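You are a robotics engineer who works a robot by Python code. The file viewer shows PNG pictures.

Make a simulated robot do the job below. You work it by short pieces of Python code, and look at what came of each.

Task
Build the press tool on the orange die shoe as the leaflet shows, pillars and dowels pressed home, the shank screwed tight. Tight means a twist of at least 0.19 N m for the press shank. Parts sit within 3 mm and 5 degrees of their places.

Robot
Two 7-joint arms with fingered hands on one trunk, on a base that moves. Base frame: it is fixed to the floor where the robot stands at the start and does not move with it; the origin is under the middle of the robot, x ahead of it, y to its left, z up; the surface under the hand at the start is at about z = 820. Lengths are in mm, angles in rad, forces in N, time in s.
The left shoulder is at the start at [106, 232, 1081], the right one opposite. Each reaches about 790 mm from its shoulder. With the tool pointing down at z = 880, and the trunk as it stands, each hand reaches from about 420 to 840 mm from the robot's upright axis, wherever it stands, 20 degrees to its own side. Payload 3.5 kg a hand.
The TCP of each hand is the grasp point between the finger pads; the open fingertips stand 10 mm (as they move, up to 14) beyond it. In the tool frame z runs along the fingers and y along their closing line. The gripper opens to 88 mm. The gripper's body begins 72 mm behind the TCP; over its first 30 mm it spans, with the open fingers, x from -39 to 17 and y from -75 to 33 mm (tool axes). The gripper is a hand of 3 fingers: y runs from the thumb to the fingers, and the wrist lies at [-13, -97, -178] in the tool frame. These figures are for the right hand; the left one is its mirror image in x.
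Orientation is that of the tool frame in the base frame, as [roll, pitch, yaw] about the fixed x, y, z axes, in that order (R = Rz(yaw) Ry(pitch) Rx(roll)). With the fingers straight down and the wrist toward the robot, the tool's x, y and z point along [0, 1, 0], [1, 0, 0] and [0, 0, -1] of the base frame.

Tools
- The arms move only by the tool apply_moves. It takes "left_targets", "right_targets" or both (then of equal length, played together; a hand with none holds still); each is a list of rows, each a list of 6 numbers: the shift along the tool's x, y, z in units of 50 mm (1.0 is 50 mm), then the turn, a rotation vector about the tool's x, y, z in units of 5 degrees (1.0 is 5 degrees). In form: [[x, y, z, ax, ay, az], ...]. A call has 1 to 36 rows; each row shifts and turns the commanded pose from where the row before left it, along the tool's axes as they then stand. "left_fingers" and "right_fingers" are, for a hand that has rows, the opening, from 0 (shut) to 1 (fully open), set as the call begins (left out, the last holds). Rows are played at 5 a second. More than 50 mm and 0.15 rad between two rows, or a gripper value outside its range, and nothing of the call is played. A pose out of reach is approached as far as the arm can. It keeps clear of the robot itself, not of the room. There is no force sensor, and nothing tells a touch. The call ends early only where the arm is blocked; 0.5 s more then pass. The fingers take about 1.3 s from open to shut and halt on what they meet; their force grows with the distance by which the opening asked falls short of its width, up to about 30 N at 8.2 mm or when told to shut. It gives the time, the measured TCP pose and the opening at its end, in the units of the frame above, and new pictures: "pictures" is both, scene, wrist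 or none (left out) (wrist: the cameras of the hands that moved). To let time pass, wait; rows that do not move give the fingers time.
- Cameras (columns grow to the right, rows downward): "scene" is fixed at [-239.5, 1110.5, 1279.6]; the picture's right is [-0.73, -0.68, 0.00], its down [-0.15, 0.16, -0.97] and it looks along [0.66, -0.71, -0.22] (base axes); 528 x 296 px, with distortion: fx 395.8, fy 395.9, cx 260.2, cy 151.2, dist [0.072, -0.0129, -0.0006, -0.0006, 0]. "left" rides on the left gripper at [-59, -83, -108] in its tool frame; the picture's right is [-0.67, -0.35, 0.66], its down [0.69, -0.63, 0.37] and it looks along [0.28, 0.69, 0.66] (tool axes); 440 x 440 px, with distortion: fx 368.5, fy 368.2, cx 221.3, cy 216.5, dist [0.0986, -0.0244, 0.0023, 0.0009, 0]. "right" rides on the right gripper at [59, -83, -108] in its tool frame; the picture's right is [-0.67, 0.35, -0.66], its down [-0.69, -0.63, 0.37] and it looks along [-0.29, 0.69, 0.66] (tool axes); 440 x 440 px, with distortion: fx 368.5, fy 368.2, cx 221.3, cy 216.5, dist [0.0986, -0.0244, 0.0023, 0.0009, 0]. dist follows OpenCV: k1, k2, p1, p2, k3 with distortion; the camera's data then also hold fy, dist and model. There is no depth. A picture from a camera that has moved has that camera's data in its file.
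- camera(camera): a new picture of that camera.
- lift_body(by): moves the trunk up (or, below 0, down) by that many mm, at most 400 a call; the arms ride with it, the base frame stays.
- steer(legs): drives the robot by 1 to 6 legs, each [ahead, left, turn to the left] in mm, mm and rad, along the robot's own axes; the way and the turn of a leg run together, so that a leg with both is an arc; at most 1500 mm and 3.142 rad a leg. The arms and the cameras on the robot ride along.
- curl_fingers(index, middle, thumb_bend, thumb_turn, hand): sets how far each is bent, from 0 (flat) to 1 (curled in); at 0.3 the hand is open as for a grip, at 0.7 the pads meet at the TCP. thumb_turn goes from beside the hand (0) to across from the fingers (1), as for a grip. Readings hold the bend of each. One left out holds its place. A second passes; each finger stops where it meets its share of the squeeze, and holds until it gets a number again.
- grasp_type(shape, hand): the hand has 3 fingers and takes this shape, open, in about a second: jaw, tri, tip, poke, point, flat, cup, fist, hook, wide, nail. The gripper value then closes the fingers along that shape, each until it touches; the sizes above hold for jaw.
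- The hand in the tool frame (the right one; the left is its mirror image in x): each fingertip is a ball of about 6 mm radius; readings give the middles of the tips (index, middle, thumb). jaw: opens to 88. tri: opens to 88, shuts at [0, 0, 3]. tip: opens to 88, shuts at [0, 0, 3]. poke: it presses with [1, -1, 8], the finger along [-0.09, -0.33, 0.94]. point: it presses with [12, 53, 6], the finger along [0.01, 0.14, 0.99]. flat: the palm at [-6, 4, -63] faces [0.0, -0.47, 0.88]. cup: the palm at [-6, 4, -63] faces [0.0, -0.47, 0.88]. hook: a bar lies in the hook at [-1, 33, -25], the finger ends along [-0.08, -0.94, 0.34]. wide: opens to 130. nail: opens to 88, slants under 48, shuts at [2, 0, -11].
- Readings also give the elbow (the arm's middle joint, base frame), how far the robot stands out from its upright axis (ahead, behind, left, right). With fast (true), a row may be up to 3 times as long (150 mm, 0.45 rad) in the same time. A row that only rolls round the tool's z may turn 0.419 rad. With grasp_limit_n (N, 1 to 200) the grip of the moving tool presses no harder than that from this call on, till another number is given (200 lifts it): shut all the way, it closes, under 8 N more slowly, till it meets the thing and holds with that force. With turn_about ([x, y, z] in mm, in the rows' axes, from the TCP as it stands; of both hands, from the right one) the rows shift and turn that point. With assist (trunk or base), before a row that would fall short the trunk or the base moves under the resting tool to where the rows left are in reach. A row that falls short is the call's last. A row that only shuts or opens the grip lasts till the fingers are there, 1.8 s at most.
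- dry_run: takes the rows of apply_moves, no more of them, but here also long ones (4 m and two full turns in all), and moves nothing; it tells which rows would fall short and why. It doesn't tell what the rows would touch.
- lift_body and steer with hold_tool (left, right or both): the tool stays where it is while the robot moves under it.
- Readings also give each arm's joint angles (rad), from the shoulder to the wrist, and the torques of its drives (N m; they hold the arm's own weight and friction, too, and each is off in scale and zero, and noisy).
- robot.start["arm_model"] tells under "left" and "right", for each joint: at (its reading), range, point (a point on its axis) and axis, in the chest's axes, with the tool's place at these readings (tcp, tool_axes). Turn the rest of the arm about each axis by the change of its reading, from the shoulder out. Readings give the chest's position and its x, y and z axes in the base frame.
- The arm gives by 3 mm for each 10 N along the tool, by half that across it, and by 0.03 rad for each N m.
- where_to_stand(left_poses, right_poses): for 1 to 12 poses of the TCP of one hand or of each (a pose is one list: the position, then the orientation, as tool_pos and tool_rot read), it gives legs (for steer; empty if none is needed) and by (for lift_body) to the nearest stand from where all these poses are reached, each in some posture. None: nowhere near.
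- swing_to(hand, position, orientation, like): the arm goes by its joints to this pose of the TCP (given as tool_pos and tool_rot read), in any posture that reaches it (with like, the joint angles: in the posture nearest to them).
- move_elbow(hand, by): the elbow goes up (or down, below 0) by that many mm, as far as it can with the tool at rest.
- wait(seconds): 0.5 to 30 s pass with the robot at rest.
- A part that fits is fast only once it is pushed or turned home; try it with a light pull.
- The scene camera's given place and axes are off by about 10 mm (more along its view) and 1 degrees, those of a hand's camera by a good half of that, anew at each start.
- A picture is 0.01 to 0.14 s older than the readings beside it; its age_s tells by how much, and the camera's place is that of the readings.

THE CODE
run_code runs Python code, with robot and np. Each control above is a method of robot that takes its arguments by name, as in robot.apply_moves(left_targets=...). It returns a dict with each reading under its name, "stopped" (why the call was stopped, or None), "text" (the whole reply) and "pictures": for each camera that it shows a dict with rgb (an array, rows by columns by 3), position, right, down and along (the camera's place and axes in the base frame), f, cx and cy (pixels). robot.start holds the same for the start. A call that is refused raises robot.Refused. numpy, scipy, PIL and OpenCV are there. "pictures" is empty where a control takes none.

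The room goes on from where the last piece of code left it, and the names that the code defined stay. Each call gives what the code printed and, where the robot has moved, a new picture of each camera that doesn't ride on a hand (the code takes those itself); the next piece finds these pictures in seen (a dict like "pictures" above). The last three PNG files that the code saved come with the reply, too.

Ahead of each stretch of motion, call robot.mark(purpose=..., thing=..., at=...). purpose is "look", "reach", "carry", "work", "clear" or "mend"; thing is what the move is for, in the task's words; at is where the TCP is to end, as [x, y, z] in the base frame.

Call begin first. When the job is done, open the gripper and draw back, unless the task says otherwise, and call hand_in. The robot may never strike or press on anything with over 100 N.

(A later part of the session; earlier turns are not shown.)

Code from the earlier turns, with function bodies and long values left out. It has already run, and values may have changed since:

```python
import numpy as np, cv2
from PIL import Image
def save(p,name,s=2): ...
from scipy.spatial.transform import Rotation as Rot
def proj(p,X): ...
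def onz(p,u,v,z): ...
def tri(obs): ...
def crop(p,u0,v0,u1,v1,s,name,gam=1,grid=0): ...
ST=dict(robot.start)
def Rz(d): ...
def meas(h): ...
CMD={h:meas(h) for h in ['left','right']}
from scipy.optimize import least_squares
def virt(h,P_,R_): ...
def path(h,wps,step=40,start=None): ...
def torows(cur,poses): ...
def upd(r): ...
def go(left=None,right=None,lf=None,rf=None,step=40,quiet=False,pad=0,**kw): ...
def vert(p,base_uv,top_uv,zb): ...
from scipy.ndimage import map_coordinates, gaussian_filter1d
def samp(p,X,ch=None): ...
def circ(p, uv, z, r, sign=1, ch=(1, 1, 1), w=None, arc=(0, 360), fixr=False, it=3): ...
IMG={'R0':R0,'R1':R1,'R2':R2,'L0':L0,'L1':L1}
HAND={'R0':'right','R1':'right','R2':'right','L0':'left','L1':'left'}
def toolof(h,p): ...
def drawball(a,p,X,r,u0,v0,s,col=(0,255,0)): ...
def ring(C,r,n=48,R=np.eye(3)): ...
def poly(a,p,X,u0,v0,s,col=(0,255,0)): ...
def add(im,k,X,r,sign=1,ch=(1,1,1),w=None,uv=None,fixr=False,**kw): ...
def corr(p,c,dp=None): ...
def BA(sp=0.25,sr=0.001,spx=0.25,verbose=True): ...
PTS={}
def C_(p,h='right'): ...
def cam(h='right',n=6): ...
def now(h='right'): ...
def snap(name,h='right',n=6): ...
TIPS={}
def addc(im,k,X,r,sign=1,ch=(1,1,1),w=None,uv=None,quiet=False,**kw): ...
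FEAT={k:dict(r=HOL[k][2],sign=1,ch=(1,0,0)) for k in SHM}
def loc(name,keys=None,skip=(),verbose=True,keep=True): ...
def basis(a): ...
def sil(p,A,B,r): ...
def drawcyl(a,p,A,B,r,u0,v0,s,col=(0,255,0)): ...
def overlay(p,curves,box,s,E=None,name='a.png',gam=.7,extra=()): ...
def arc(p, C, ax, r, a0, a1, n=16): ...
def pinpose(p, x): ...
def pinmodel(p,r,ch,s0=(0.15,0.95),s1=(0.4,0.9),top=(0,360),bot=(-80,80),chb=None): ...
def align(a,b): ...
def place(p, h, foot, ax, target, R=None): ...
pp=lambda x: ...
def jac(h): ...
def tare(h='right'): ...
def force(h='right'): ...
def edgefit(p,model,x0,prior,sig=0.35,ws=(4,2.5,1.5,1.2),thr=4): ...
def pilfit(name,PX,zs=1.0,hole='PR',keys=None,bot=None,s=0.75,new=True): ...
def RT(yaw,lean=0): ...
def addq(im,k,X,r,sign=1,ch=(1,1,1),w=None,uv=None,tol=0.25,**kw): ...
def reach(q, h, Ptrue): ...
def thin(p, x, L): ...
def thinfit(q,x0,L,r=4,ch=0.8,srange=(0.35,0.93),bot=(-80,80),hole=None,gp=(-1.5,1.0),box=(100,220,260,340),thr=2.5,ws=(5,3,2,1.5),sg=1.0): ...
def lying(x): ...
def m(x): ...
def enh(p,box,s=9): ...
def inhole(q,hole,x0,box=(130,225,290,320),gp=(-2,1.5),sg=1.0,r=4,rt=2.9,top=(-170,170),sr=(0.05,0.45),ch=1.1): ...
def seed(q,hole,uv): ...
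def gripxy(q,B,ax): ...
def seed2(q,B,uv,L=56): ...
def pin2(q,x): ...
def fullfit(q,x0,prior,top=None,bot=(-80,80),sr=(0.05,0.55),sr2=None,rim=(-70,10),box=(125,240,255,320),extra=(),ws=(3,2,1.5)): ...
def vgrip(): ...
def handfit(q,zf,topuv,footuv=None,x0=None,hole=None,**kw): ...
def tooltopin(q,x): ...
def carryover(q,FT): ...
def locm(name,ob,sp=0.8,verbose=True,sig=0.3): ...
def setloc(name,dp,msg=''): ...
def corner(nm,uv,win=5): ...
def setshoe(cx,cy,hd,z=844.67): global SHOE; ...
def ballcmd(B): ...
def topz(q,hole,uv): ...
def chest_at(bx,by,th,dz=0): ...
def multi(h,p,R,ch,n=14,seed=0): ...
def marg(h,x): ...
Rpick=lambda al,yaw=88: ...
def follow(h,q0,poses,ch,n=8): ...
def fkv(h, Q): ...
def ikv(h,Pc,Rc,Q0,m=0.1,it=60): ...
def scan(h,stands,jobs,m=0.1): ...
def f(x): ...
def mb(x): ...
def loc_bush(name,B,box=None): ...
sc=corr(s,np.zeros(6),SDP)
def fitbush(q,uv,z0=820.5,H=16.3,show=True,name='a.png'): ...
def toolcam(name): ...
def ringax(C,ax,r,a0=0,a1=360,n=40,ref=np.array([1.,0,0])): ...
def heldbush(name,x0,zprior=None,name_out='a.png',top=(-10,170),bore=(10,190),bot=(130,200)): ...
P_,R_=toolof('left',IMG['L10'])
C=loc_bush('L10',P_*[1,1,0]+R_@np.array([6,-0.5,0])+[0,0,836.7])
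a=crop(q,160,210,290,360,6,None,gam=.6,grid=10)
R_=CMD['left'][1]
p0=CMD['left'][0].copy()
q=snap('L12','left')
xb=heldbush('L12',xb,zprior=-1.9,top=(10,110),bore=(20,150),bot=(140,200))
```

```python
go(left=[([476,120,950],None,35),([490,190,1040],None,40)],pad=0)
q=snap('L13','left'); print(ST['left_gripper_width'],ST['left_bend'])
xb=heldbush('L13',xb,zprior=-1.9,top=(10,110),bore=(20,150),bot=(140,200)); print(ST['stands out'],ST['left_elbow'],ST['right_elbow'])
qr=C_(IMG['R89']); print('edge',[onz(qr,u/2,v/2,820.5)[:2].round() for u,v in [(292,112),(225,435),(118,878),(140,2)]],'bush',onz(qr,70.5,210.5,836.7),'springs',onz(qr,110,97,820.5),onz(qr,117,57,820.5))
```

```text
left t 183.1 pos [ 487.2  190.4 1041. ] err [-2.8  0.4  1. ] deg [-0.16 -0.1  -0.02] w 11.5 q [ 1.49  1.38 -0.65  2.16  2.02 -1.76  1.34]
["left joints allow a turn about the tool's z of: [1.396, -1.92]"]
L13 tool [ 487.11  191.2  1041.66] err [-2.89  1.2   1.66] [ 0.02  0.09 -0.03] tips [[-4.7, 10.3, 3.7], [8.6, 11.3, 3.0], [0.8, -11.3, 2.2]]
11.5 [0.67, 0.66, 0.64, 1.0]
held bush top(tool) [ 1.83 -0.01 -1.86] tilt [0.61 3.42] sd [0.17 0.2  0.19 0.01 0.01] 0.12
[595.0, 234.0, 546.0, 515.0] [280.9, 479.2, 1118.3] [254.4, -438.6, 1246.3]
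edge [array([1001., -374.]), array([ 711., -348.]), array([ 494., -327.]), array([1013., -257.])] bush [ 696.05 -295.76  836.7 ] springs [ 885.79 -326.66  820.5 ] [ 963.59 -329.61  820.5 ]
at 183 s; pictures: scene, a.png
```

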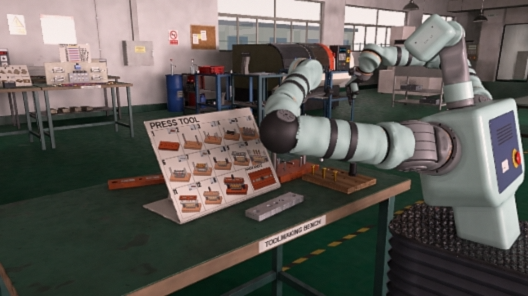

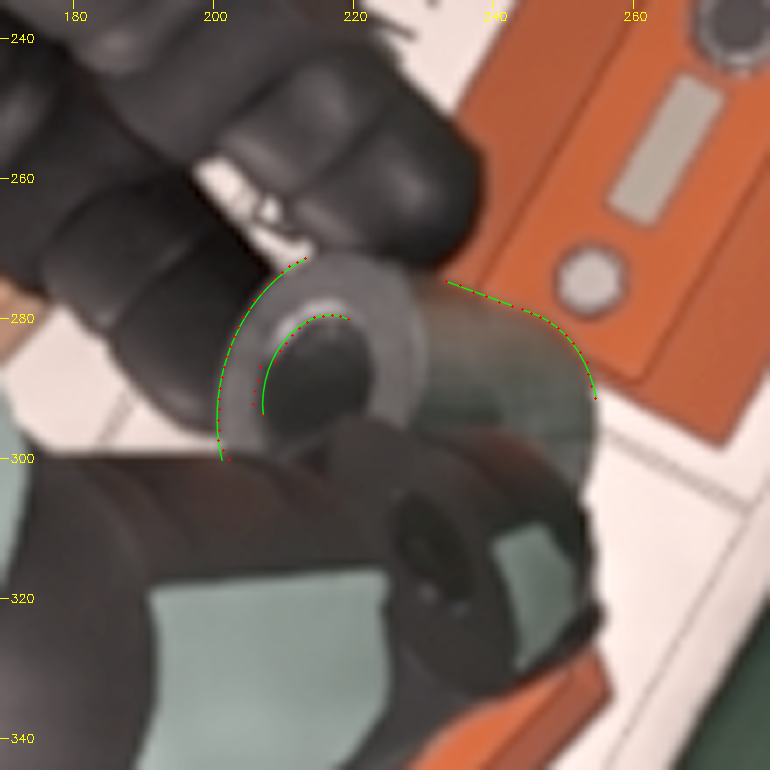

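```python
print('rack feet',[onz(qr,u/2,v/2,0)[:2].round() for u,v in [(745,210),(675,145),(640,35),(830,285)]],'lines',[onz(qr,u/2,v/2,0)[:2].round() for u,v in [(230,450),(840,690),(490,10),(765,265)]])
robot.mark(purpose='carry',thing='bush (near), round the bench to its far side',at=[880,-290,1040])
r=upd(robot.steer(legs=[[-20,-280,0],[0,-1100,np.pi/2]]))
print(ST['robot x, y, heading'],ST['t'],ST['left_tool_pos'],ST['right_tool_pos'],ST['left_gripper_width'])
q=snap('L14','left'); xb=heldbush('L14',xb,zprior=-1.9,top=(10,110),bore=(20,150),bot=(140,200)); save(q,'b.png',2)
```

```text
rack feet [array([ 3376., -3500.]), array([ 3411., -2851.]), array([ 4101., -2722.]), array([ 3348., -4478.])] lines [array([1123., -720.]), array([  881., -3093.]), array([ 3206., -1566.]), array([ 3036., -3566.])]
[680.2, -967.3, 1.587] 190.4 [481.5, -486.9, 1041.5] [950.2, -407.9, 1082.3] 9.3
L14 tool [ 480.94 -486.79 1042.05] err [  -9.06 -676.79    2.05] [-0.16  0.04 90.93] tips [[-5.1, 10.8, 4.1], [9.2, 10.4, 4.0], [-0.1, -14.3, 3.5]]
held bush top(tool) [ 1.65 -1.35 -1.88] tilt [3.21 3.26] sd [0.18 0.2  0.19 0.01 0.01] 0.17
at 190 s; pictures: scene, a.png, b.png
```

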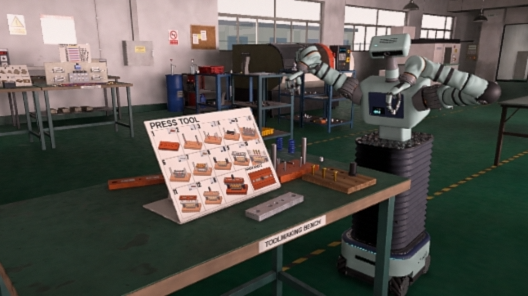

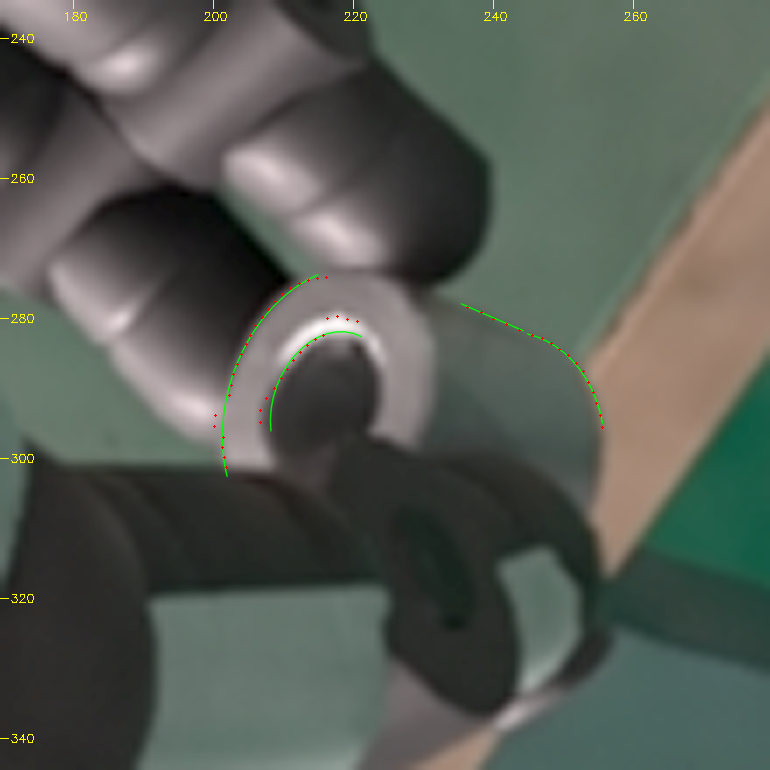

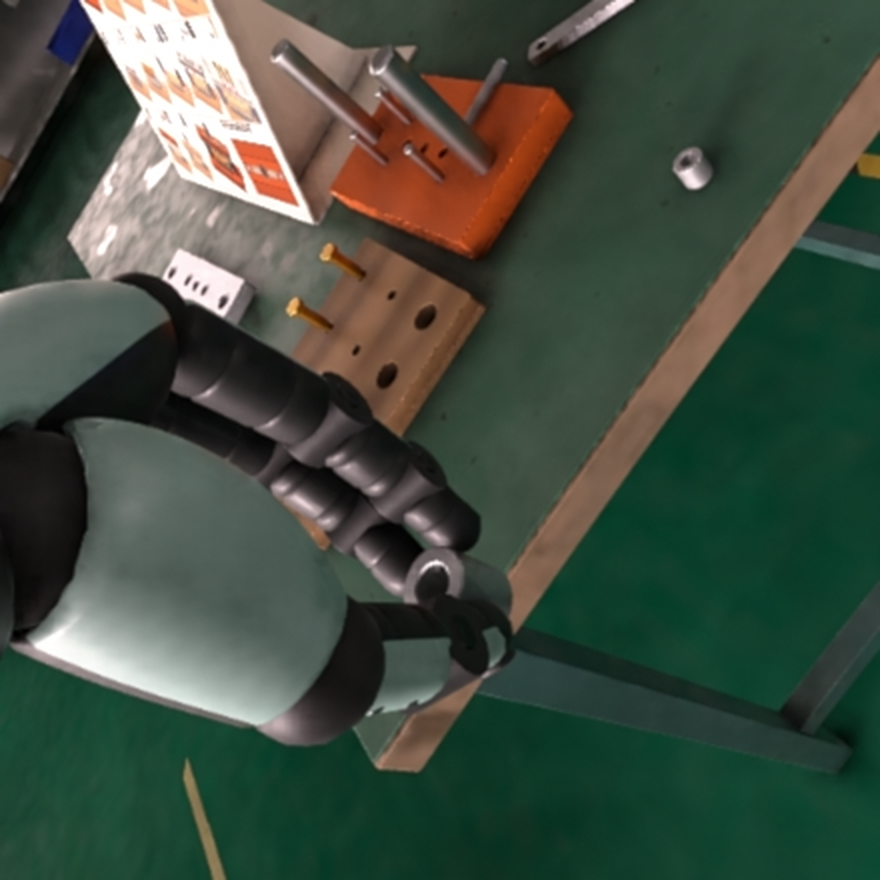

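```python
for k in ['SM','SL','P3','P2','G1']: print(k,proj(q,PTS[k])[0].round(1))
print(proj(q,PTS['PL']+[0,0,104.5]),proj(q,PTS['PR']+[0,0,104.5]),proj(q,[696,-295.8,836.7]))
def twist(a,b):
    d=Rz(-np.degrees(a[2]))[:2,:2]@(np.array(b[:2])-a[:2]); th=(b[2]-a[2]+np.pi)%(2*np.pi)-np.pi
    V=np.eye(2) if abs(th)<1e-6 else np.array([[np.sin(th),-(1-np.cos(th))],[1-np.cos(th),np.sin(th)]])/th
    return [*np.linalg.solve(V,d).tolist(),float(th)]
def resync(hs=('left','right')):
    for h in hs: CMD[h]=meas(h)
def drive(wps,**kw):
    a0=np.array(ST['robot x, y, heading']); a=a0; legs=[]
    for w in wps:
        b=np.array([w[0],w[1],np.radians(w[2])]); legs.append(twist(a,b)); a=b
    r=upd(robot.steer(legs=legs,**kw)); a1=np.array(ST['robot x, y, heading'])
    print('legs',np.round(legs,2).tolist(),'now',a1[:2],round(np.degrees(a1[2]),1),'t',ST['t']); carry_cmd(a0,a1); return r
def carry_cmd(a0,a1):
    Rr=Rz(np.degrees(a1[2]-a0[2]))
    for h in CMD: CMD[h]=(Rr@(CMD[h][0]-[a0[0],a0[1],0])+[a1[0],a1[1],0],Rr@CMD[h][1])
carry_cmd(np.array([4.9,0.4,-0.001]),np.array(ST['robot x, y, heading']))
print({h:(meas(h)[0]-CMD[h][0]).round(1) for h in CMD})
robot.mark(purpose='carry',thing='bush (near), round the bench to its far side',at=[840,-300,1040])
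drive([(1365,-400,171),(1350,-190,171)])
print({h:((meas(h)[0]-CMD[h][0]).round(1),np.degrees(Rot.from_matrix(meas(h)[1]@CMD[h][1].T).as_rotvec()).round(2)) for h in CMD},CMD)
q=snap('L15','left'); xb=heldbush('L15',xb,zprior=-1.9,top=(10,110),bore=(20,150),bot=(140,200)); save(q,'b.png',2)
qr=snap('R90'); save(qr,'c.png',2)
```

```text
SM [214.2  73.5]
SL [205.5  71.3]
P3 [165.5 125.4]
P2 [148.2 152.5]
G1 [272.5  22.5]
[[141.44  23.67]] [[192.66  28.54]] [[345.25  80.67]]
{'left': array([-0.8, -1.4,  1.5]), 'right': array([-0.8, -0.4,  2.3])}
legs [[-22.34, -965.71, 1.4], [47.67, -205.07, 0.0]] now [1329.1 -201.7] 171.4 t 197.2
{'left': (array([ 0.5, -1.1,  2. ]), array([ 0.07,  0.  , -0.12])), 'right': (array([-0. , -0.3,  0.8]), array([ 0.15, -0.  , -0.29]))} {'left': (array([ 821.28, -317.39, 1040.  ]), array([[-0.49, -0.87,  0.  ],
       [-0.87,  0.49,  0.  ],
       [ 0.  ,  0.  , -1.  ]])), 'right': (array([ 821.63,  157.79, 1080.  ]), array([[-0.62, -0.78, -0.  ],
       [-0.78,  0.62,  0.  ],
       [ 0.  , -0.  , -1.  ]]))}
L15 tool [ 820.39 -318.48 1040.94] err [-0.89 -1.08  0.94] [ 0.06 -0.14 -0.18] tips [[-5.1, 10.8, 4.1], [9.2, 10.4, 4.0], [-1.5, -13.3, 3.3]]
held bush top(tool) [ 2.41 -0.55 -1.85] tilt [ 0.51 -1.74] sd [0.16 0.2  0.19 0.01 0.01] 0.18
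R90 tool [ 821.68  157.59 1082.3 ] err [ 0.05 -0.21  2.3 ] [ 0.18 -0.01 -0.14] tips [[2.0, 0.2, 2.3], [-8.0, -3.7, -39.0], [5.6, -3.2, -33.7]]
at 197 s; pictures: scene, a.png, b.png, c.png
```

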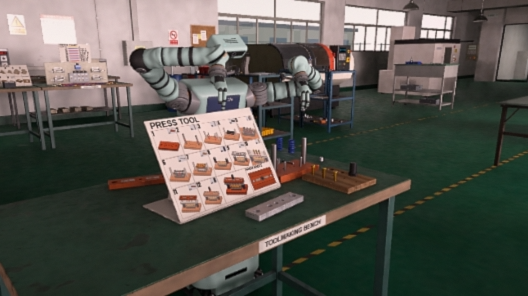

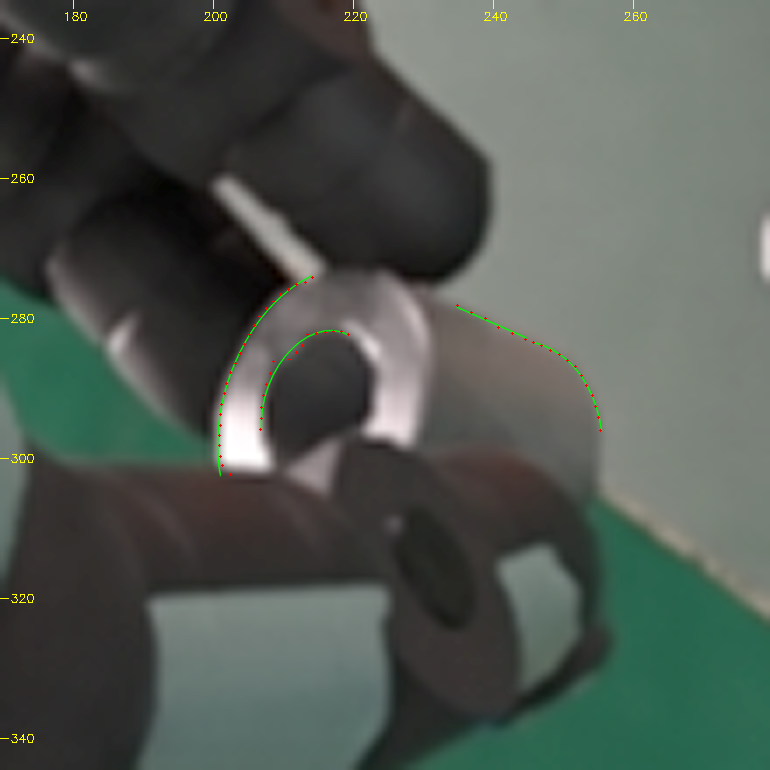

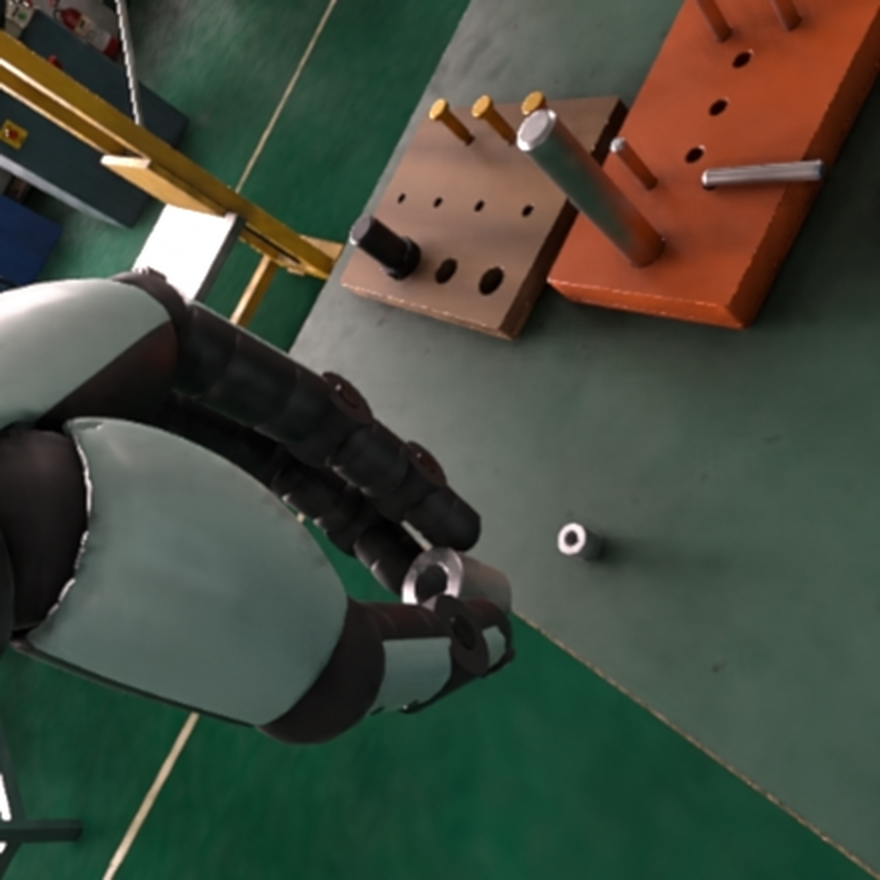

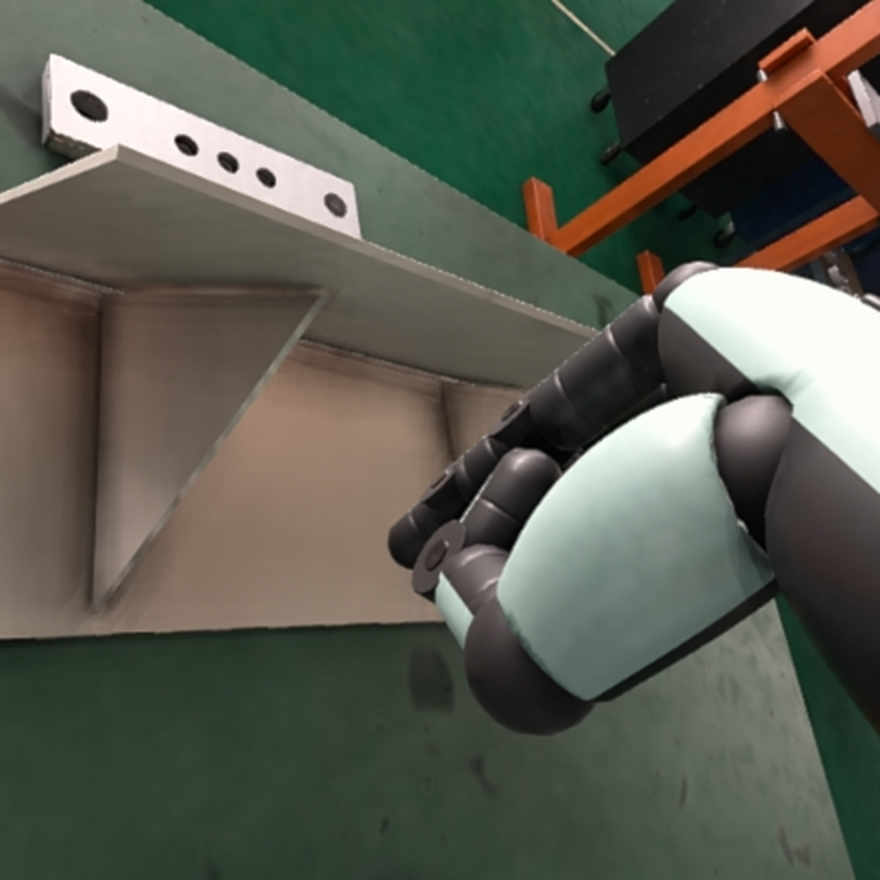

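```python
PTS['P1']=np.array([470,-44.6,874.5]); PTS['bushR']=np.array([696,-295.8,836.7])
obs=[]
for k,uv,r,sg,ch in [('SL',(371,29.5),4.8,1,(1,0,0)),('SM',(359.5,53.5),4.8,1,(1,0,0)),('SR',(347.5,77),4.8,1,(1,0,0)),('P2',(241.5,53),7.6,0,(1,1,1)),('P1',(219.5,54.5),7.6,0,(1,1,1)),('bushR',(286,269.3),4.2,1,(1,1,1))]:
    u,C,rr,e=circ(q,uv,PTS[k][2],r,sign=sg,ch=ch,w=1.8); print(k,u.round(1),(C-PTS[k]).round(1),round(rr,2),round(e,2)); obs.append((k,u,C))
crop(q,300,0,440,140,7,'a.png',gam=.7,grid=10)
print([onz(qr,u/2,v/2,838)[:2].round(1) for u,v in [(89,105),(186,145),(228,162),(266,178),(335,205),(51,55),(354,185)]])
print('leaflet corner',tri([(qr,59.5,73.5),(sc,234.5*0+250,108)])[0], onz(qr,59.5,73.5,1090))
```

```text
SL [370.4  29.5] [-5.1  3.9  0. ] 4.59 0.08
SM [358.5  53.3] [-4.8  3.7  0. ] 4.61 0.07
SR [346.5  77.2] [-4.6  3.3  0. ] 4.52 0.1
P2 [240.   52.6] [-5.8  3.2  0. ] 7.66 0.11
P1 [219.3  54.7] [-2.7  1.6  0. ] 8.06 0.66
bushR [285.1 268.8] [-1.   2.7  0. ] 3.95 0.1
[array([491., 166.]), array([490.1, 222.8]), array([489.4, 251.1]), array([489.4, 278.8]), array([487.5, 335.7]), array([466.4, 146.1]), array([459.7, 356.5])]
leaflet corner [ 747.06   96.17 1081.56] [ 754.62   92.87 1090.  ]
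at 197 s; pictures: a.png
```

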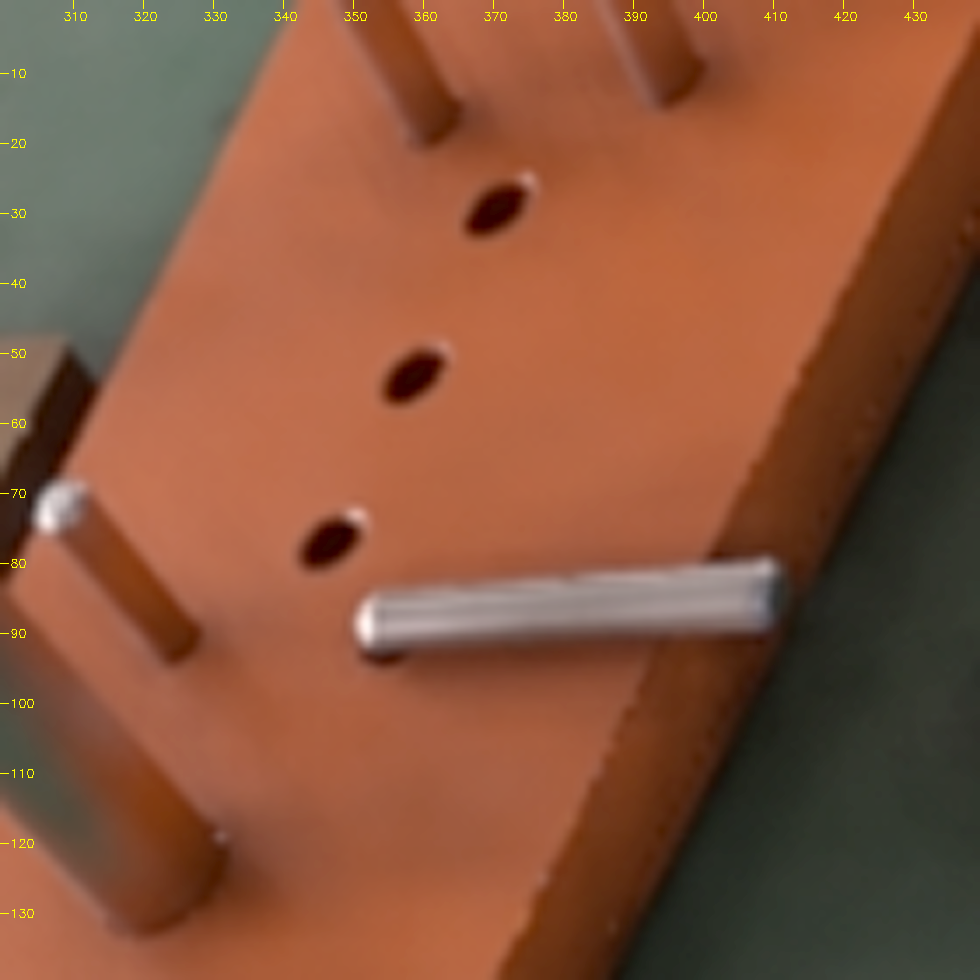

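```python
for k in PTS: PTS[k]=PTS[k]+[-4.0,3.0,0]
setshoe(681.5-4,-52.4+3,-3.65)
RP=RT(90,-45)
w1=[([850,40,1050],RT(120,-15)),([800,-92,925],RP)]
w2=[([745,-95,850],RP),([760,-95,900],RP)]
def follow_dry(h,w,step=48):
    ps=path(h,w,step); 
    t=robot.dry_run(**{h+'_targets':torows(CMD[h],ps)})['text']; return len(ps),t[:500]
def dryl(h,w):  # long rows
    ps=[(np.array(a[0],float),a[1]) for a in w]; return robot.dry_run(**{h+'_targets':torows(CMD[h],ps)})['text'][:600]
for yaw in (215,225,235):
    print(yaw,dryl('right',w1+w2+[([770,-70,960],RT(160,0)),([720,-90,930],RT(yaw,45)),([693.6,-95.5,890],RT(yaw,45))]))
for P_ in ([800,-92,925],[770,-95,885],[745,-95,850]):
    p=virt('right',P_,RP); print(P_,{k:proj(p,PTS[k])[0].round().tolist() for k in ['SL','SM','SR','DRF','G1']},proj(p,[750,-95,848.7]).round())
p=virt('right',[693.6,-95.5,900],RT(225,45)); print({k:proj(p,PTS[k])[0].round().tolist() for k in ['SL','SM','SR','DRF','DRN','PR']})
```

```text
215 every row is in reach
right fingertips at the last pose, as now bent (base frame): [[692.0, -95.0, 889.0], [707.0, -111.0, 925.0], [710.0, -116.0, 912.0]]
225 every row is in reach
right fingertips at the last pose, as now bent (base frame): [[692.0, -95.0, 889.0], [710.0, -108.0, 925.0], [714.0, -112.0, 912.0]]
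235 every row is in reach
right fingertips at the last pose, as now bent (base frame): [[692.0, -95.0, 889.0], [712.0, -105.0, 925.0], [717.0, -108.0, 912.0]]
[800, -92, 925] {'SL': [103.0, 237.0], 'SM': [77.0, 263.0], 'SR': [47.0, 294.0], 'DRF': [51.0, 326.0], 'G1': [181.0, 387.0]} [[133. 350.]]
[770, -95, 885] {'SL': [130.0, 202.0], 'SM': [104.0, 229.0], 'SR': [73.0, 261.0], 'DRF': [79.0, 295.0], 'G1': [234.0, 365.0]} [[179. 321.]]
[745, -95, 850] {'SL': [157.0, 166.0], 'SM': [130.0, 193.0], 'SR': [96.0, 226.0], 'DRF': [107.0, 262.0], 'G1': [293.0, 344.0]} [[228. 290.]]
{'SL': [73.0, 410.0], 'SM': [92.0, 347.0], 'SR': [109.0, 287.0], 'DRF': [97.0, 250.0], 'DRN': [137.0, 254.0], 'PR': [142.0, 174.0]}
at 197 s; pictures: scene
```

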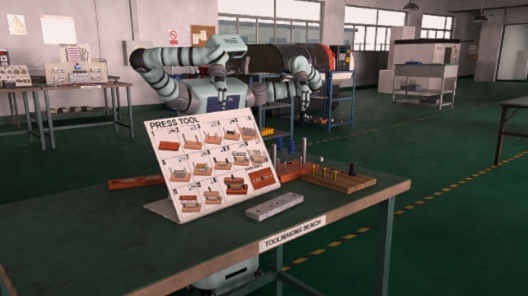

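```python
robot.mark(purpose='mend',thing='dowel (fallen, far right)',at=[745,-95,850])
go(right=[([850,40,1045],RT(122,-15),45),([775,-95,890],RP,40)],pad=0)
upd(robot.grasp_type(shape='tip',hand='right'))
snap('R91'); q=loc('R91',keys=['SL','SM','SR','G1']); save(q,'a.png',2); print(ST['right_bend'])
```

```text
right t 200.4 pos [774.9 -94.5 891.8] err [-0.1  0.5  1.8] deg [ 0.11  0.09 -0.31] w 0.0 q [ 2.23  0.37 -1.97  1.73 -2.53  1.96 -0.27]
["right joints allow a turn about the tool's z of: [3.491, -0.873]"]
R91 tool [774.29 -94.88 891.55] err [-0.71  0.12  1.55] [ 0.17  0.02 -0.26] tips [[-0.2, 48.9, 2.6], [-8.0, -3.7, -39.0], [-0.5, -47.0, 2.4]]
R91 loc ['SL', 'SM', 'SR'] rms 0.08 dp [-1.57  1.04  0.43] [0.05 0.13 0.03] P [772.39 -93.77 892.14] P-cmd [-2.61  1.23  2.14] [ 0.22  0.15 -0.23]
[0.31, 0.93, 0.34, 0.98]
at 201 s; pictures: scene, a.png
```

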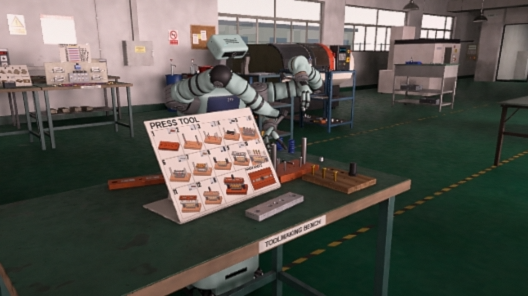

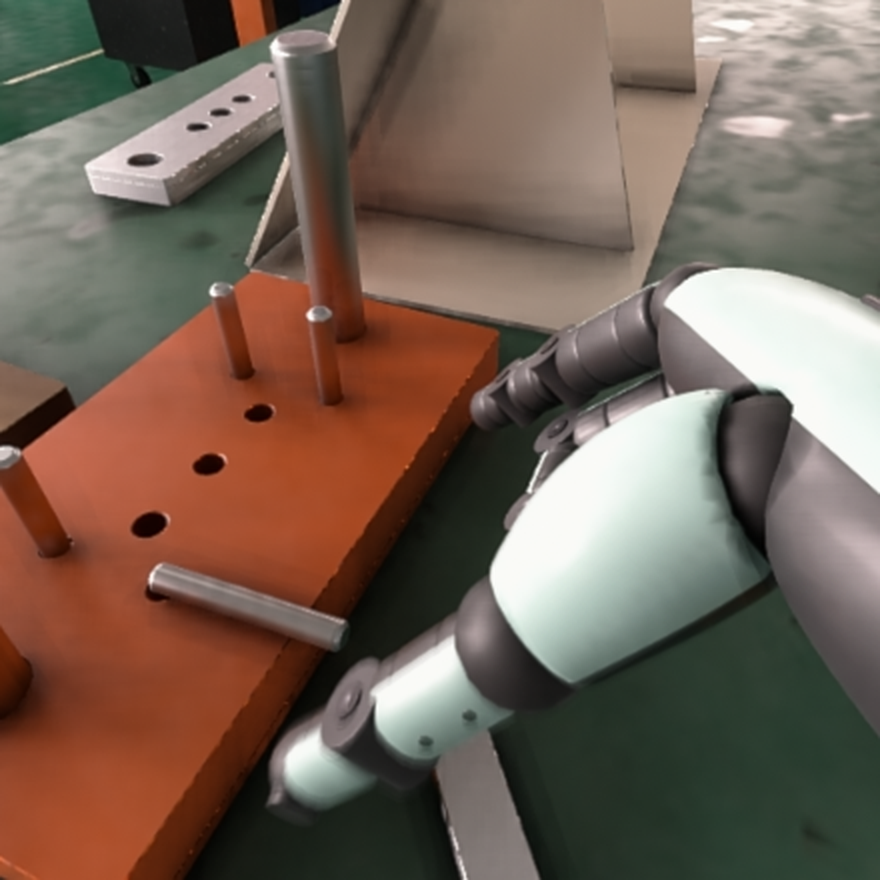

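```python
for k in PTS: PTS[k]=PTS[k]+[1.5,-1.0,0]
setshoe(679.0,-50.4,-3.65); q=loc('R91',keys=['SL','SM','SR'])
def lying(x):
    A=np.array([x[0],x[1],848.67]); B=np.array([x[2],x[3],848.67]); ax=(B-A)/np.linalg.norm(B-A); return A,B,ax
def ml(x):
    A,B,ax=lying(x); cs=[A+o+np.linspace(.12,.92,16)[:,None]*(B-A) for o in sil(q,A,B,3.97)]
    cs.append(arc(q,B,ax,3.0,-170,170,20)); cs.append(arc(q,A+ax*1.0,ax,4,-50,50,10)); return cs
A0=onz(q,78,290,848.67); B0=onz(q,170,317.5,848.67)
x,sd,E,e=edgefit(q,ml,[*A0[:2],*B0[:2]],lambda x:np.zeros(1),thr=3,ws=(2.5,1.5,1.2)); A,B,ax=lying(x); print(A,B,np.linalg.norm(B-A),np.degrees(np.arctan2(ax[1],ax[0])),sd,e)
edge=np.array([PTS['SM']+Rz(-3.65)@[60,b,0] for b in np.linspace(-110,110,30)])
overlay(q,ml(x),(55,255,205,355),7,E,extra=[edge,edge-[0,0,24],ring(PTS['DRF'],4)])
print('overhang',(Rz(3.65)@(B-PTS['SM']))[0]-60)
DA,DB,DAX=A,B,ax
```

```text
R91 loc ['SL', 'SM', 'SR'] rms 0.04 dp [-0.56  0.32  0.3 ] [0.03 0.06 0.02] P [773.56 -94.52 891.93] P-cmd [-1.44  0.48  1.93] [ 0.2   0.09 -0.24]
[693.64 -95.5  848.67] [750.93 -96.09 848.67] 57.296046158557 -0.5966774474157243 [0.08 0.08 0.06 0.07] 0.15693382077659015
overhang 14.691198191161561
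at 201 s; pictures: a.png
```

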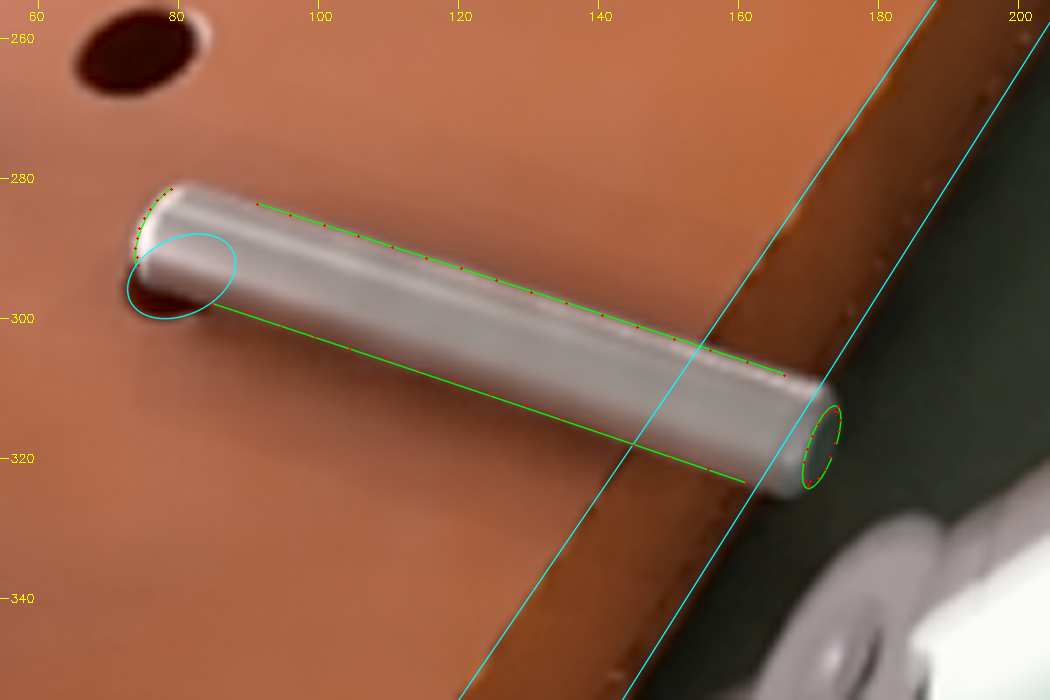

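```python
GD=DB-DAX*6.5; RP=RT(89.4,-45)
tg=reach(q,'right',GD-RP@[0,0,2.0]); print(tg)
go(right=[(tg+[8,0,10],RP,20),(tg,RP,7)],rf=0.26,grasp_limit_n=200,pad=1)
snap('R92'); q=loc('R92',keys=['SL','SM','SR'])
print('grip point in tool',q['R'].T@(GD-q['P']))
a=crop(q,150,220,300,350,7,None,gam=.6,grid=10)
for t in TIPS['R92'][[0,2]]: drawball(a,q,q['P']+q['R']@t,6,150,220,7)
for o in sil(q,DA,DB,4): poly(a,q,np.array([DA+o,DB+o]),150,220,7,(0,255,255))
Image.fromarray(a).save('a.png')
```

```text
[747.28 -96.53 848.15]
right t 205.6 pos [746.7 -95.  849.1] err [-0.58  1.53  0.95] deg [ 0.23 -0.08 -0.12] w 23.7 q [ 2.12  0.3  -2.01  1.56 -2.56  1.89 -0.27]
["right joints allow a turn about the tool's z of: [3.491, -0.873]"]
R92 tool [746.21 -96.4  849.77] err [-1.07  0.13  1.62] [ 0.21 -0.21 -0.17] tips [[-0.7, 21.0, 4.0], [-8.0, -2.8, -40.1], [0.4, -19.2, 1.7]]
R92 loc ['SL', 'SM', 'SR'] rms 0.06 dp [-0.16  1.67 -0.06] [ 0.02  0.01 -0.  ] P [746.04 -94.69 849.75] P-cmd [-1.24  1.84  1.6 ] [ 0.24 -0.2  -0.17]
grip point in tool [ 0.37 -1.37  1.88]
at 206 s; pictures: scene, a.png
```

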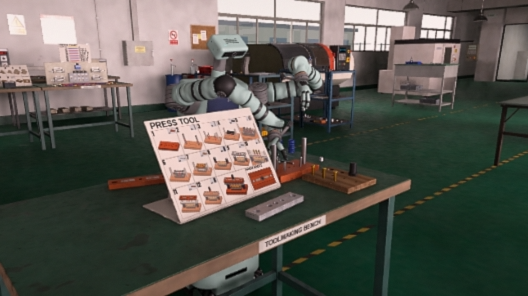

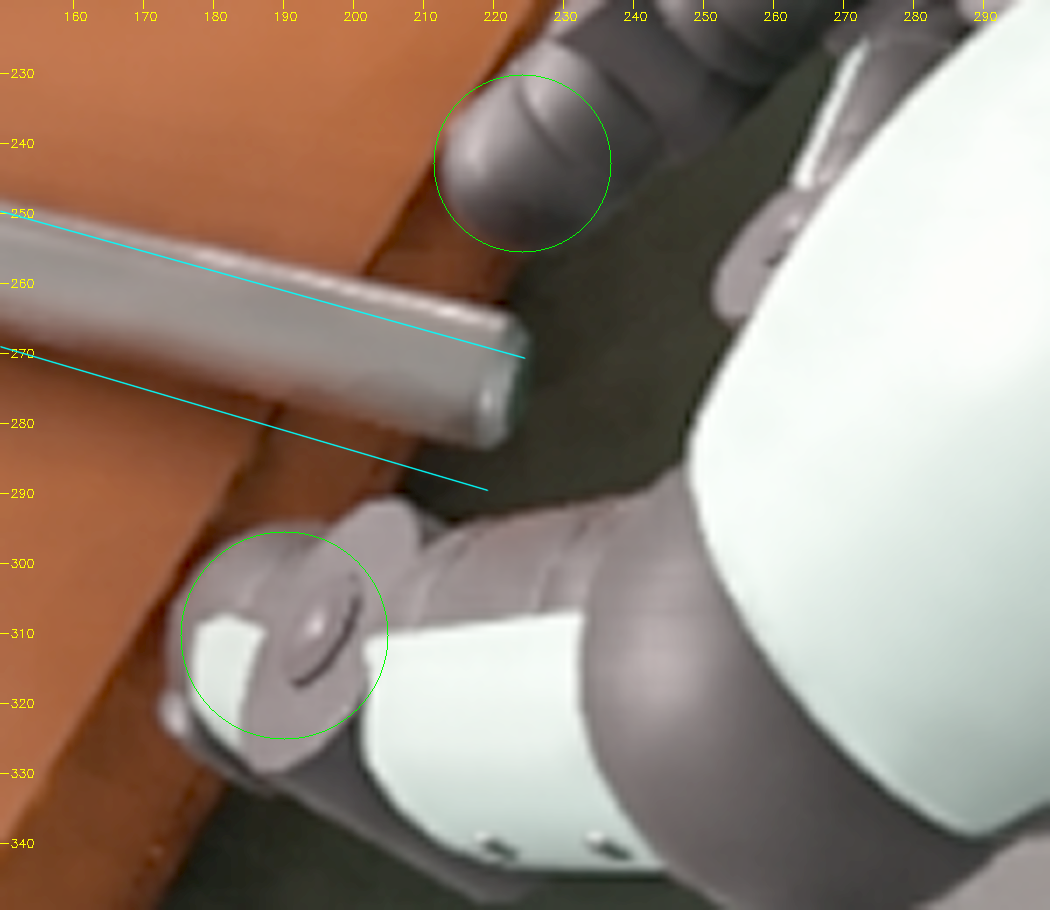

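```python
B0=onz(q,222.5,274.5,848.67)
x,sd,E,e=edgefit(q,ml,[*DA[:2],*B0[:2]],lambda x:np.zeros(1),thr=3,ws=(3,2,1.2)); A,B,ax=lying(x); print(A,B,np.linalg.norm(B-A),np.degrees(np.arctan2(ax[1],ax[0])),sd,e)
overlay(q,ml(x),(85,220,245,340),7,E,extra=[edge,ring(PTS['DRF'],4)])
GD=B-ax*6.5; print('grip point in tool',q['R'].T@(GD-q['P']), q['R'].T@ax)
```

```text
[693.37 -96.11 848.67] [750.72 -93.33 848.67] 57.417026144957134 2.7712380013176996 [0.07 0.08 0.05 0.07] 0.11503576158589986
grip point in tool [0.53 1.01 2.05] [-0.71  0.06 -0.7 ]
at 206 s; pictures: a.png
```

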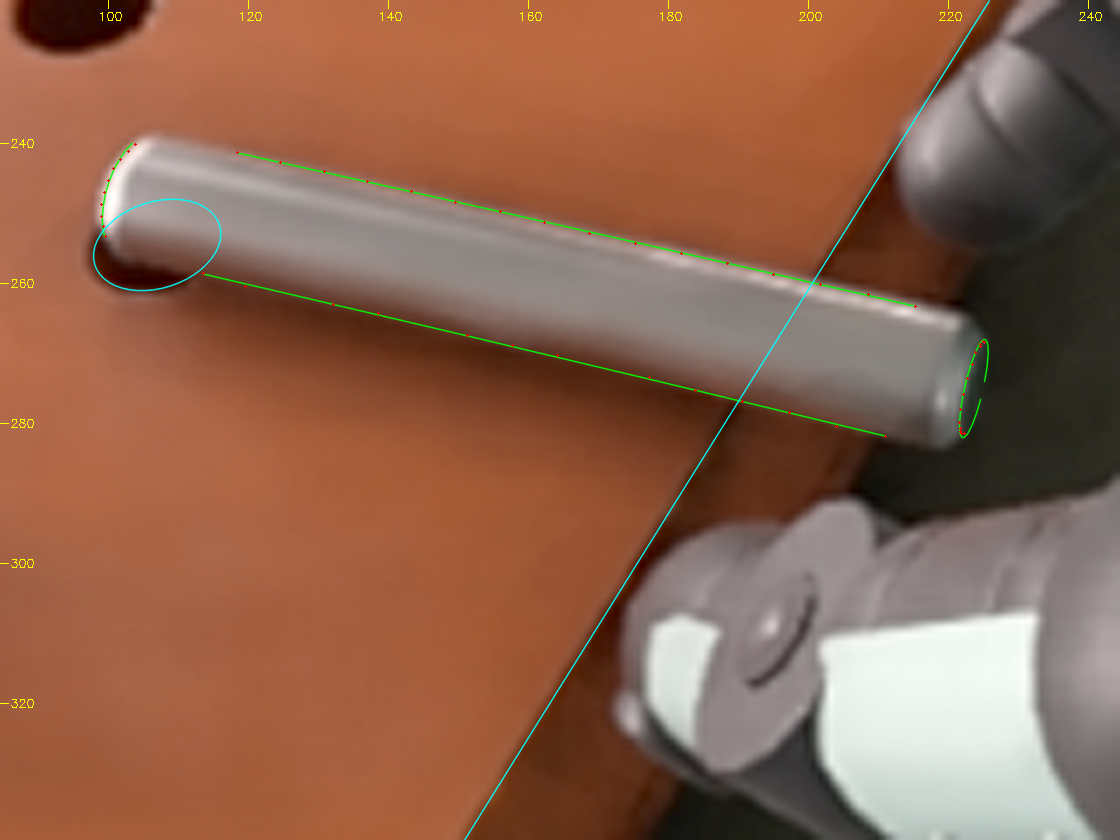

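```python
go(right=[(CMD['right'][0],None)],rf=0.0,grasp_limit_n=5,pad=1)
print(ST['right_gripper_width'],ST['right_bend'])
q=snap('R93',n=3); a=crop(q,85,220,260,340,5,None,gam=.7,grid=20)
p0=CMD['right'][0].copy()
go(right=[(p0+[1,0,10],None,5)],pad=0)
snap('R94'); q=loc('R94',keys=['SL','SM','SR']); b=crop(q,85,220,260,340,5,None,gam=.7,grid=20); Image.fromarray(np.vstack([a,b])).save('a.png')
```

```text
right t 208.0 pos [746.9 -94.8 849.4] err [-0.38  1.73  1.25] deg [ 0.23 -0.08 -0.12] w 0.1 q [ 2.12  0.3  -2.01  1.56 -2.56  1.89 -0.27]
["right joints allow a turn about the tool's z of: [3.491, -0.873]"]
0.1 [0.67, 0.97, 0.67, 1.0]
R93 tool [746.5  -96.15 850.07] err [-0.78  0.38  1.92] [ 0.19 -0.16 -0.16] tips [[1.3, 4.7, 4.2], [-8.1, -3.2, -45.0], [0.2, -10.7, 3.0]]
right t 209.3 pos [746.1 -94.9 859.5] err [-2.18  1.63  1.35] deg [ 0.23 -0.08 -0.12] w 1.7 q [ 2.14  0.31 -2.    1.57 -2.55  1.89 -0.28]
["right joints allow a turn about the tool's z of: [3.491, -0.873]"]
R94 tool [744.98 -95.62 859.68] err [-3.3   0.91  1.53] [ 0.21 -0.01 -0.15] tips [[0.6, 5.5, 4.1], [-8.1, -3.2, -45.0], [0.3, -10.0, 2.4]]
R94 loc ['SL', 'SM', 'SR'] rms 0.08 dp [ 0.04  0.82 -0.42] [ 0.03 -0.02  0.05] P [745.   -94.77 859.29] P-cmd [-3.28  1.75  1.14] [ 0.24 -0.04 -0.11]
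at 209 s; pictures: scene, a.png
```

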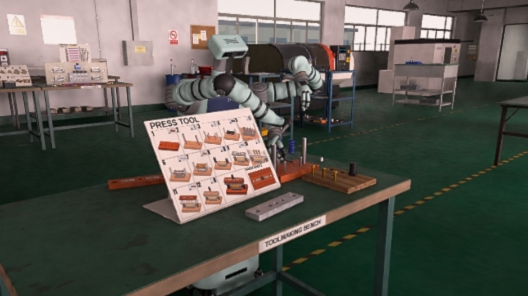

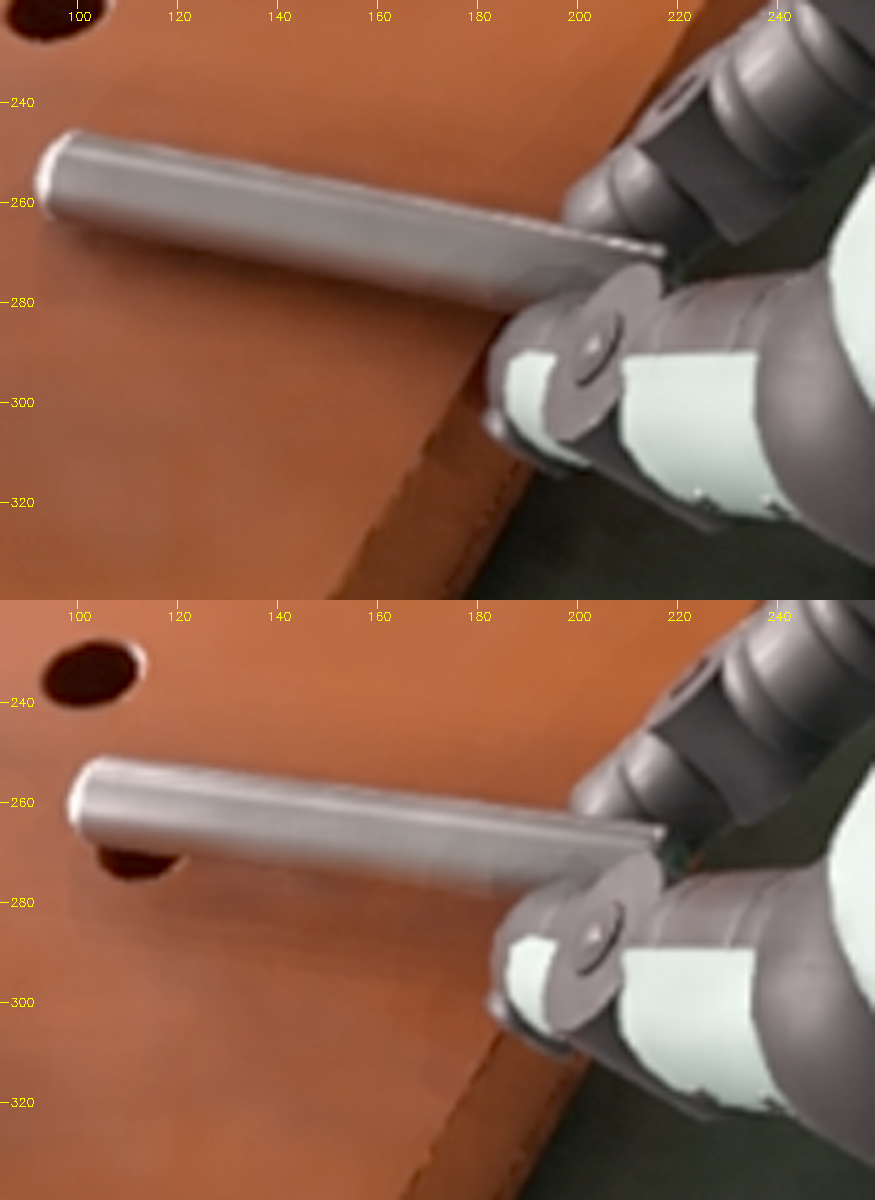

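```python
snap('L16','left'); 
def locL(name,keys=('SL','SM','SR'),sp=2.0):
    h=HAND[name]; p=C_(IMG[name],h); ob=[]
    for k in keys:
        F=FEAT[k]; u,C,r,e=circ(p,proj(p,PTS[k]+LOFF)[0],PTS[k][2],F['r'],sign=F['sign'],ch=F['ch'],w=2.5)
        if e<0.25 and abs(r-F['r'])<0.5: ob.append((k,u))
    return locm(name,ob,sp=sp,sig=0.2)
LOFF=np.array([-2.3,1.7,0])
ql=locL('L16')
def stereo_pin(views,T0,ax0,L=57.4,r=3.97,prior=None,boxes=None,sc=6,name='a.png'):
    # views: list of (picture, (s0,s1) visible stretch from T, show free end)
    ax0=np.array(ax0,float)/np.linalg.norm(ax0); e1=np.cross(ax0,[0.3,0.9,0.1]); e1/=np.linalg.norm(e1); e2=np.cross(ax0,e1)
    def geo(x):
        ax=ax0+x[3]*e1+x[4]*e2; ax/=np.linalg.norm(ax); return x[:3],x[:3]+ax*L,ax
    def mod(p,sr,end):
        def m(x):
            T,F,ax=geo(x); cs=[T+o+np.linspace(*sr,14)[:,None]*(F-T) for o in sil(p,T,F,r)]
            if end: cs.append(arc(p,F-ax*0.9,ax,r-0.1,*end,12))
            return cs
        return m
    x=np.r_[T0,0,0]; ims=[]
    for w in (4,2.5,1.5,1.2):
        data=[]
        for p,sr,end in views:
            m=mod(p,sr,end); im=p['rgb'].astype(float); cur=[proj(p,c) for c in m(x)]; U=np.vstack(cur); Tn=np.vstack([np.gradient(c,axis=0) for c in cur]); Tn/=np.linalg.norm(Tn,axis=1)[:,None]+1e-9; N=Tn[:,::-1]*[1,-1]
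            ss=np.arange(-w-1,w+1.01,0.25); I=0
            for o in(-0.7,0,0.7):
                Q=U[:,None]+N[:,None]*ss[None,:,None]+o*Tn[:,None]; I=I+np.stack([map_coordinates(im[...,c],[Q[...,1],Q[...,0]],order=3,mode='nearest') for c in range(3)],2)/3
            g=np.linalg.norm(np.gradient(gaussian_filter1d(I,1.2,axis=1,mode='nearest'),axis=1),axis=2)*4; j=(g*np.exp(-0.5*(ss/(w*1.2))**2))[:,4:-4].argmax(1)+4
            ok=(g[np.arange(len(U)),j]>3)&(j>4)&(j<len(ss)-5); data.append((p,m,U+N*ss[j][:,None],N,ok))
        f=lambda y:np.r_[np.concatenate([((proj(p,np.vstack(m(y)))-E)*N).sum(1)[ok]/0.35 for p,m,E,N,ok in data]),prior(*geo(y)) if prior else []]
        s_=least_squares(f,x,loss='soft_l1',f_scale=1.5,x_scale=[1,1,1,.02,.02]); x=s_.x
    T,F,ax=geo(x)
    for (p,m,E,N,ok) in data:
        c=proj(p,(T+F)/2)[0]; hw=int(max(40,0.5*np.abs(proj(p,T)-proj(p,F)).max()+22)); u0=int(np.clip(c[0]-hw,0,440-2*hw)); v0=int(np.clip(c[1]-hw,0,440-2*hw))
        a=overlay(p,m(x),(u0,v0,u0+2*hw,v0+2*hw),max(1,700//(2*hw)),E[ok],name=None,extra=[ring(PTS['DRF'],4)]); ims.append(cv2.resize(a,(680,680)))
    Image.fromarray(np.hstack(ims)).save(name); print('T',T,'F',F,'ax',ax.round(3),'rms',np.sqrt(np.mean(s_.fun**2)).round(2)); return T,F,ax
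G=q['P']+q['R']@[0.5,-2,3]; F0=onz(q,102,259.5,850)
pr=lambda T,F,ax:(np.cross(ax,G-T))/1.5
T,F,ax=stereo_pin([(q,(.35,.92),(-60,60)),(ql,(.35,.92),(-60,60))],G+(G-F0)/np.linalg.norm(G-F0)*7,F0-G,prior=pr)
print('tool',q['R'].T@(T-q['P']),q['R'].T@ax)
```

```text
L16 tool [ 820.63 -320.23 1040.62] err [-0.65 -2.83  0.62] [ 0.12 -0.15 -0.03] tips [[-5.1, 10.8, 4.1], [9.2, 10.4, 4.0], [-0.6, -13.8, 2.8]]
L16 rms 0.07 dp [ 1.25  0.04 -1.15] [-0.02 -0.02 -0.02] P [ 821.91 -320.19 1039.43] P-cmd [ 0.63 -2.79 -0.57]
T [738.31 -93.83 857.03] F [683.76 -89.78 839.64] ax [-0.95  0.07 -0.3 ] rms 1.28
tool [3.14 0.85 6.33] [0.46 0.06 0.89]
at 209 s; pictures: a.png
```

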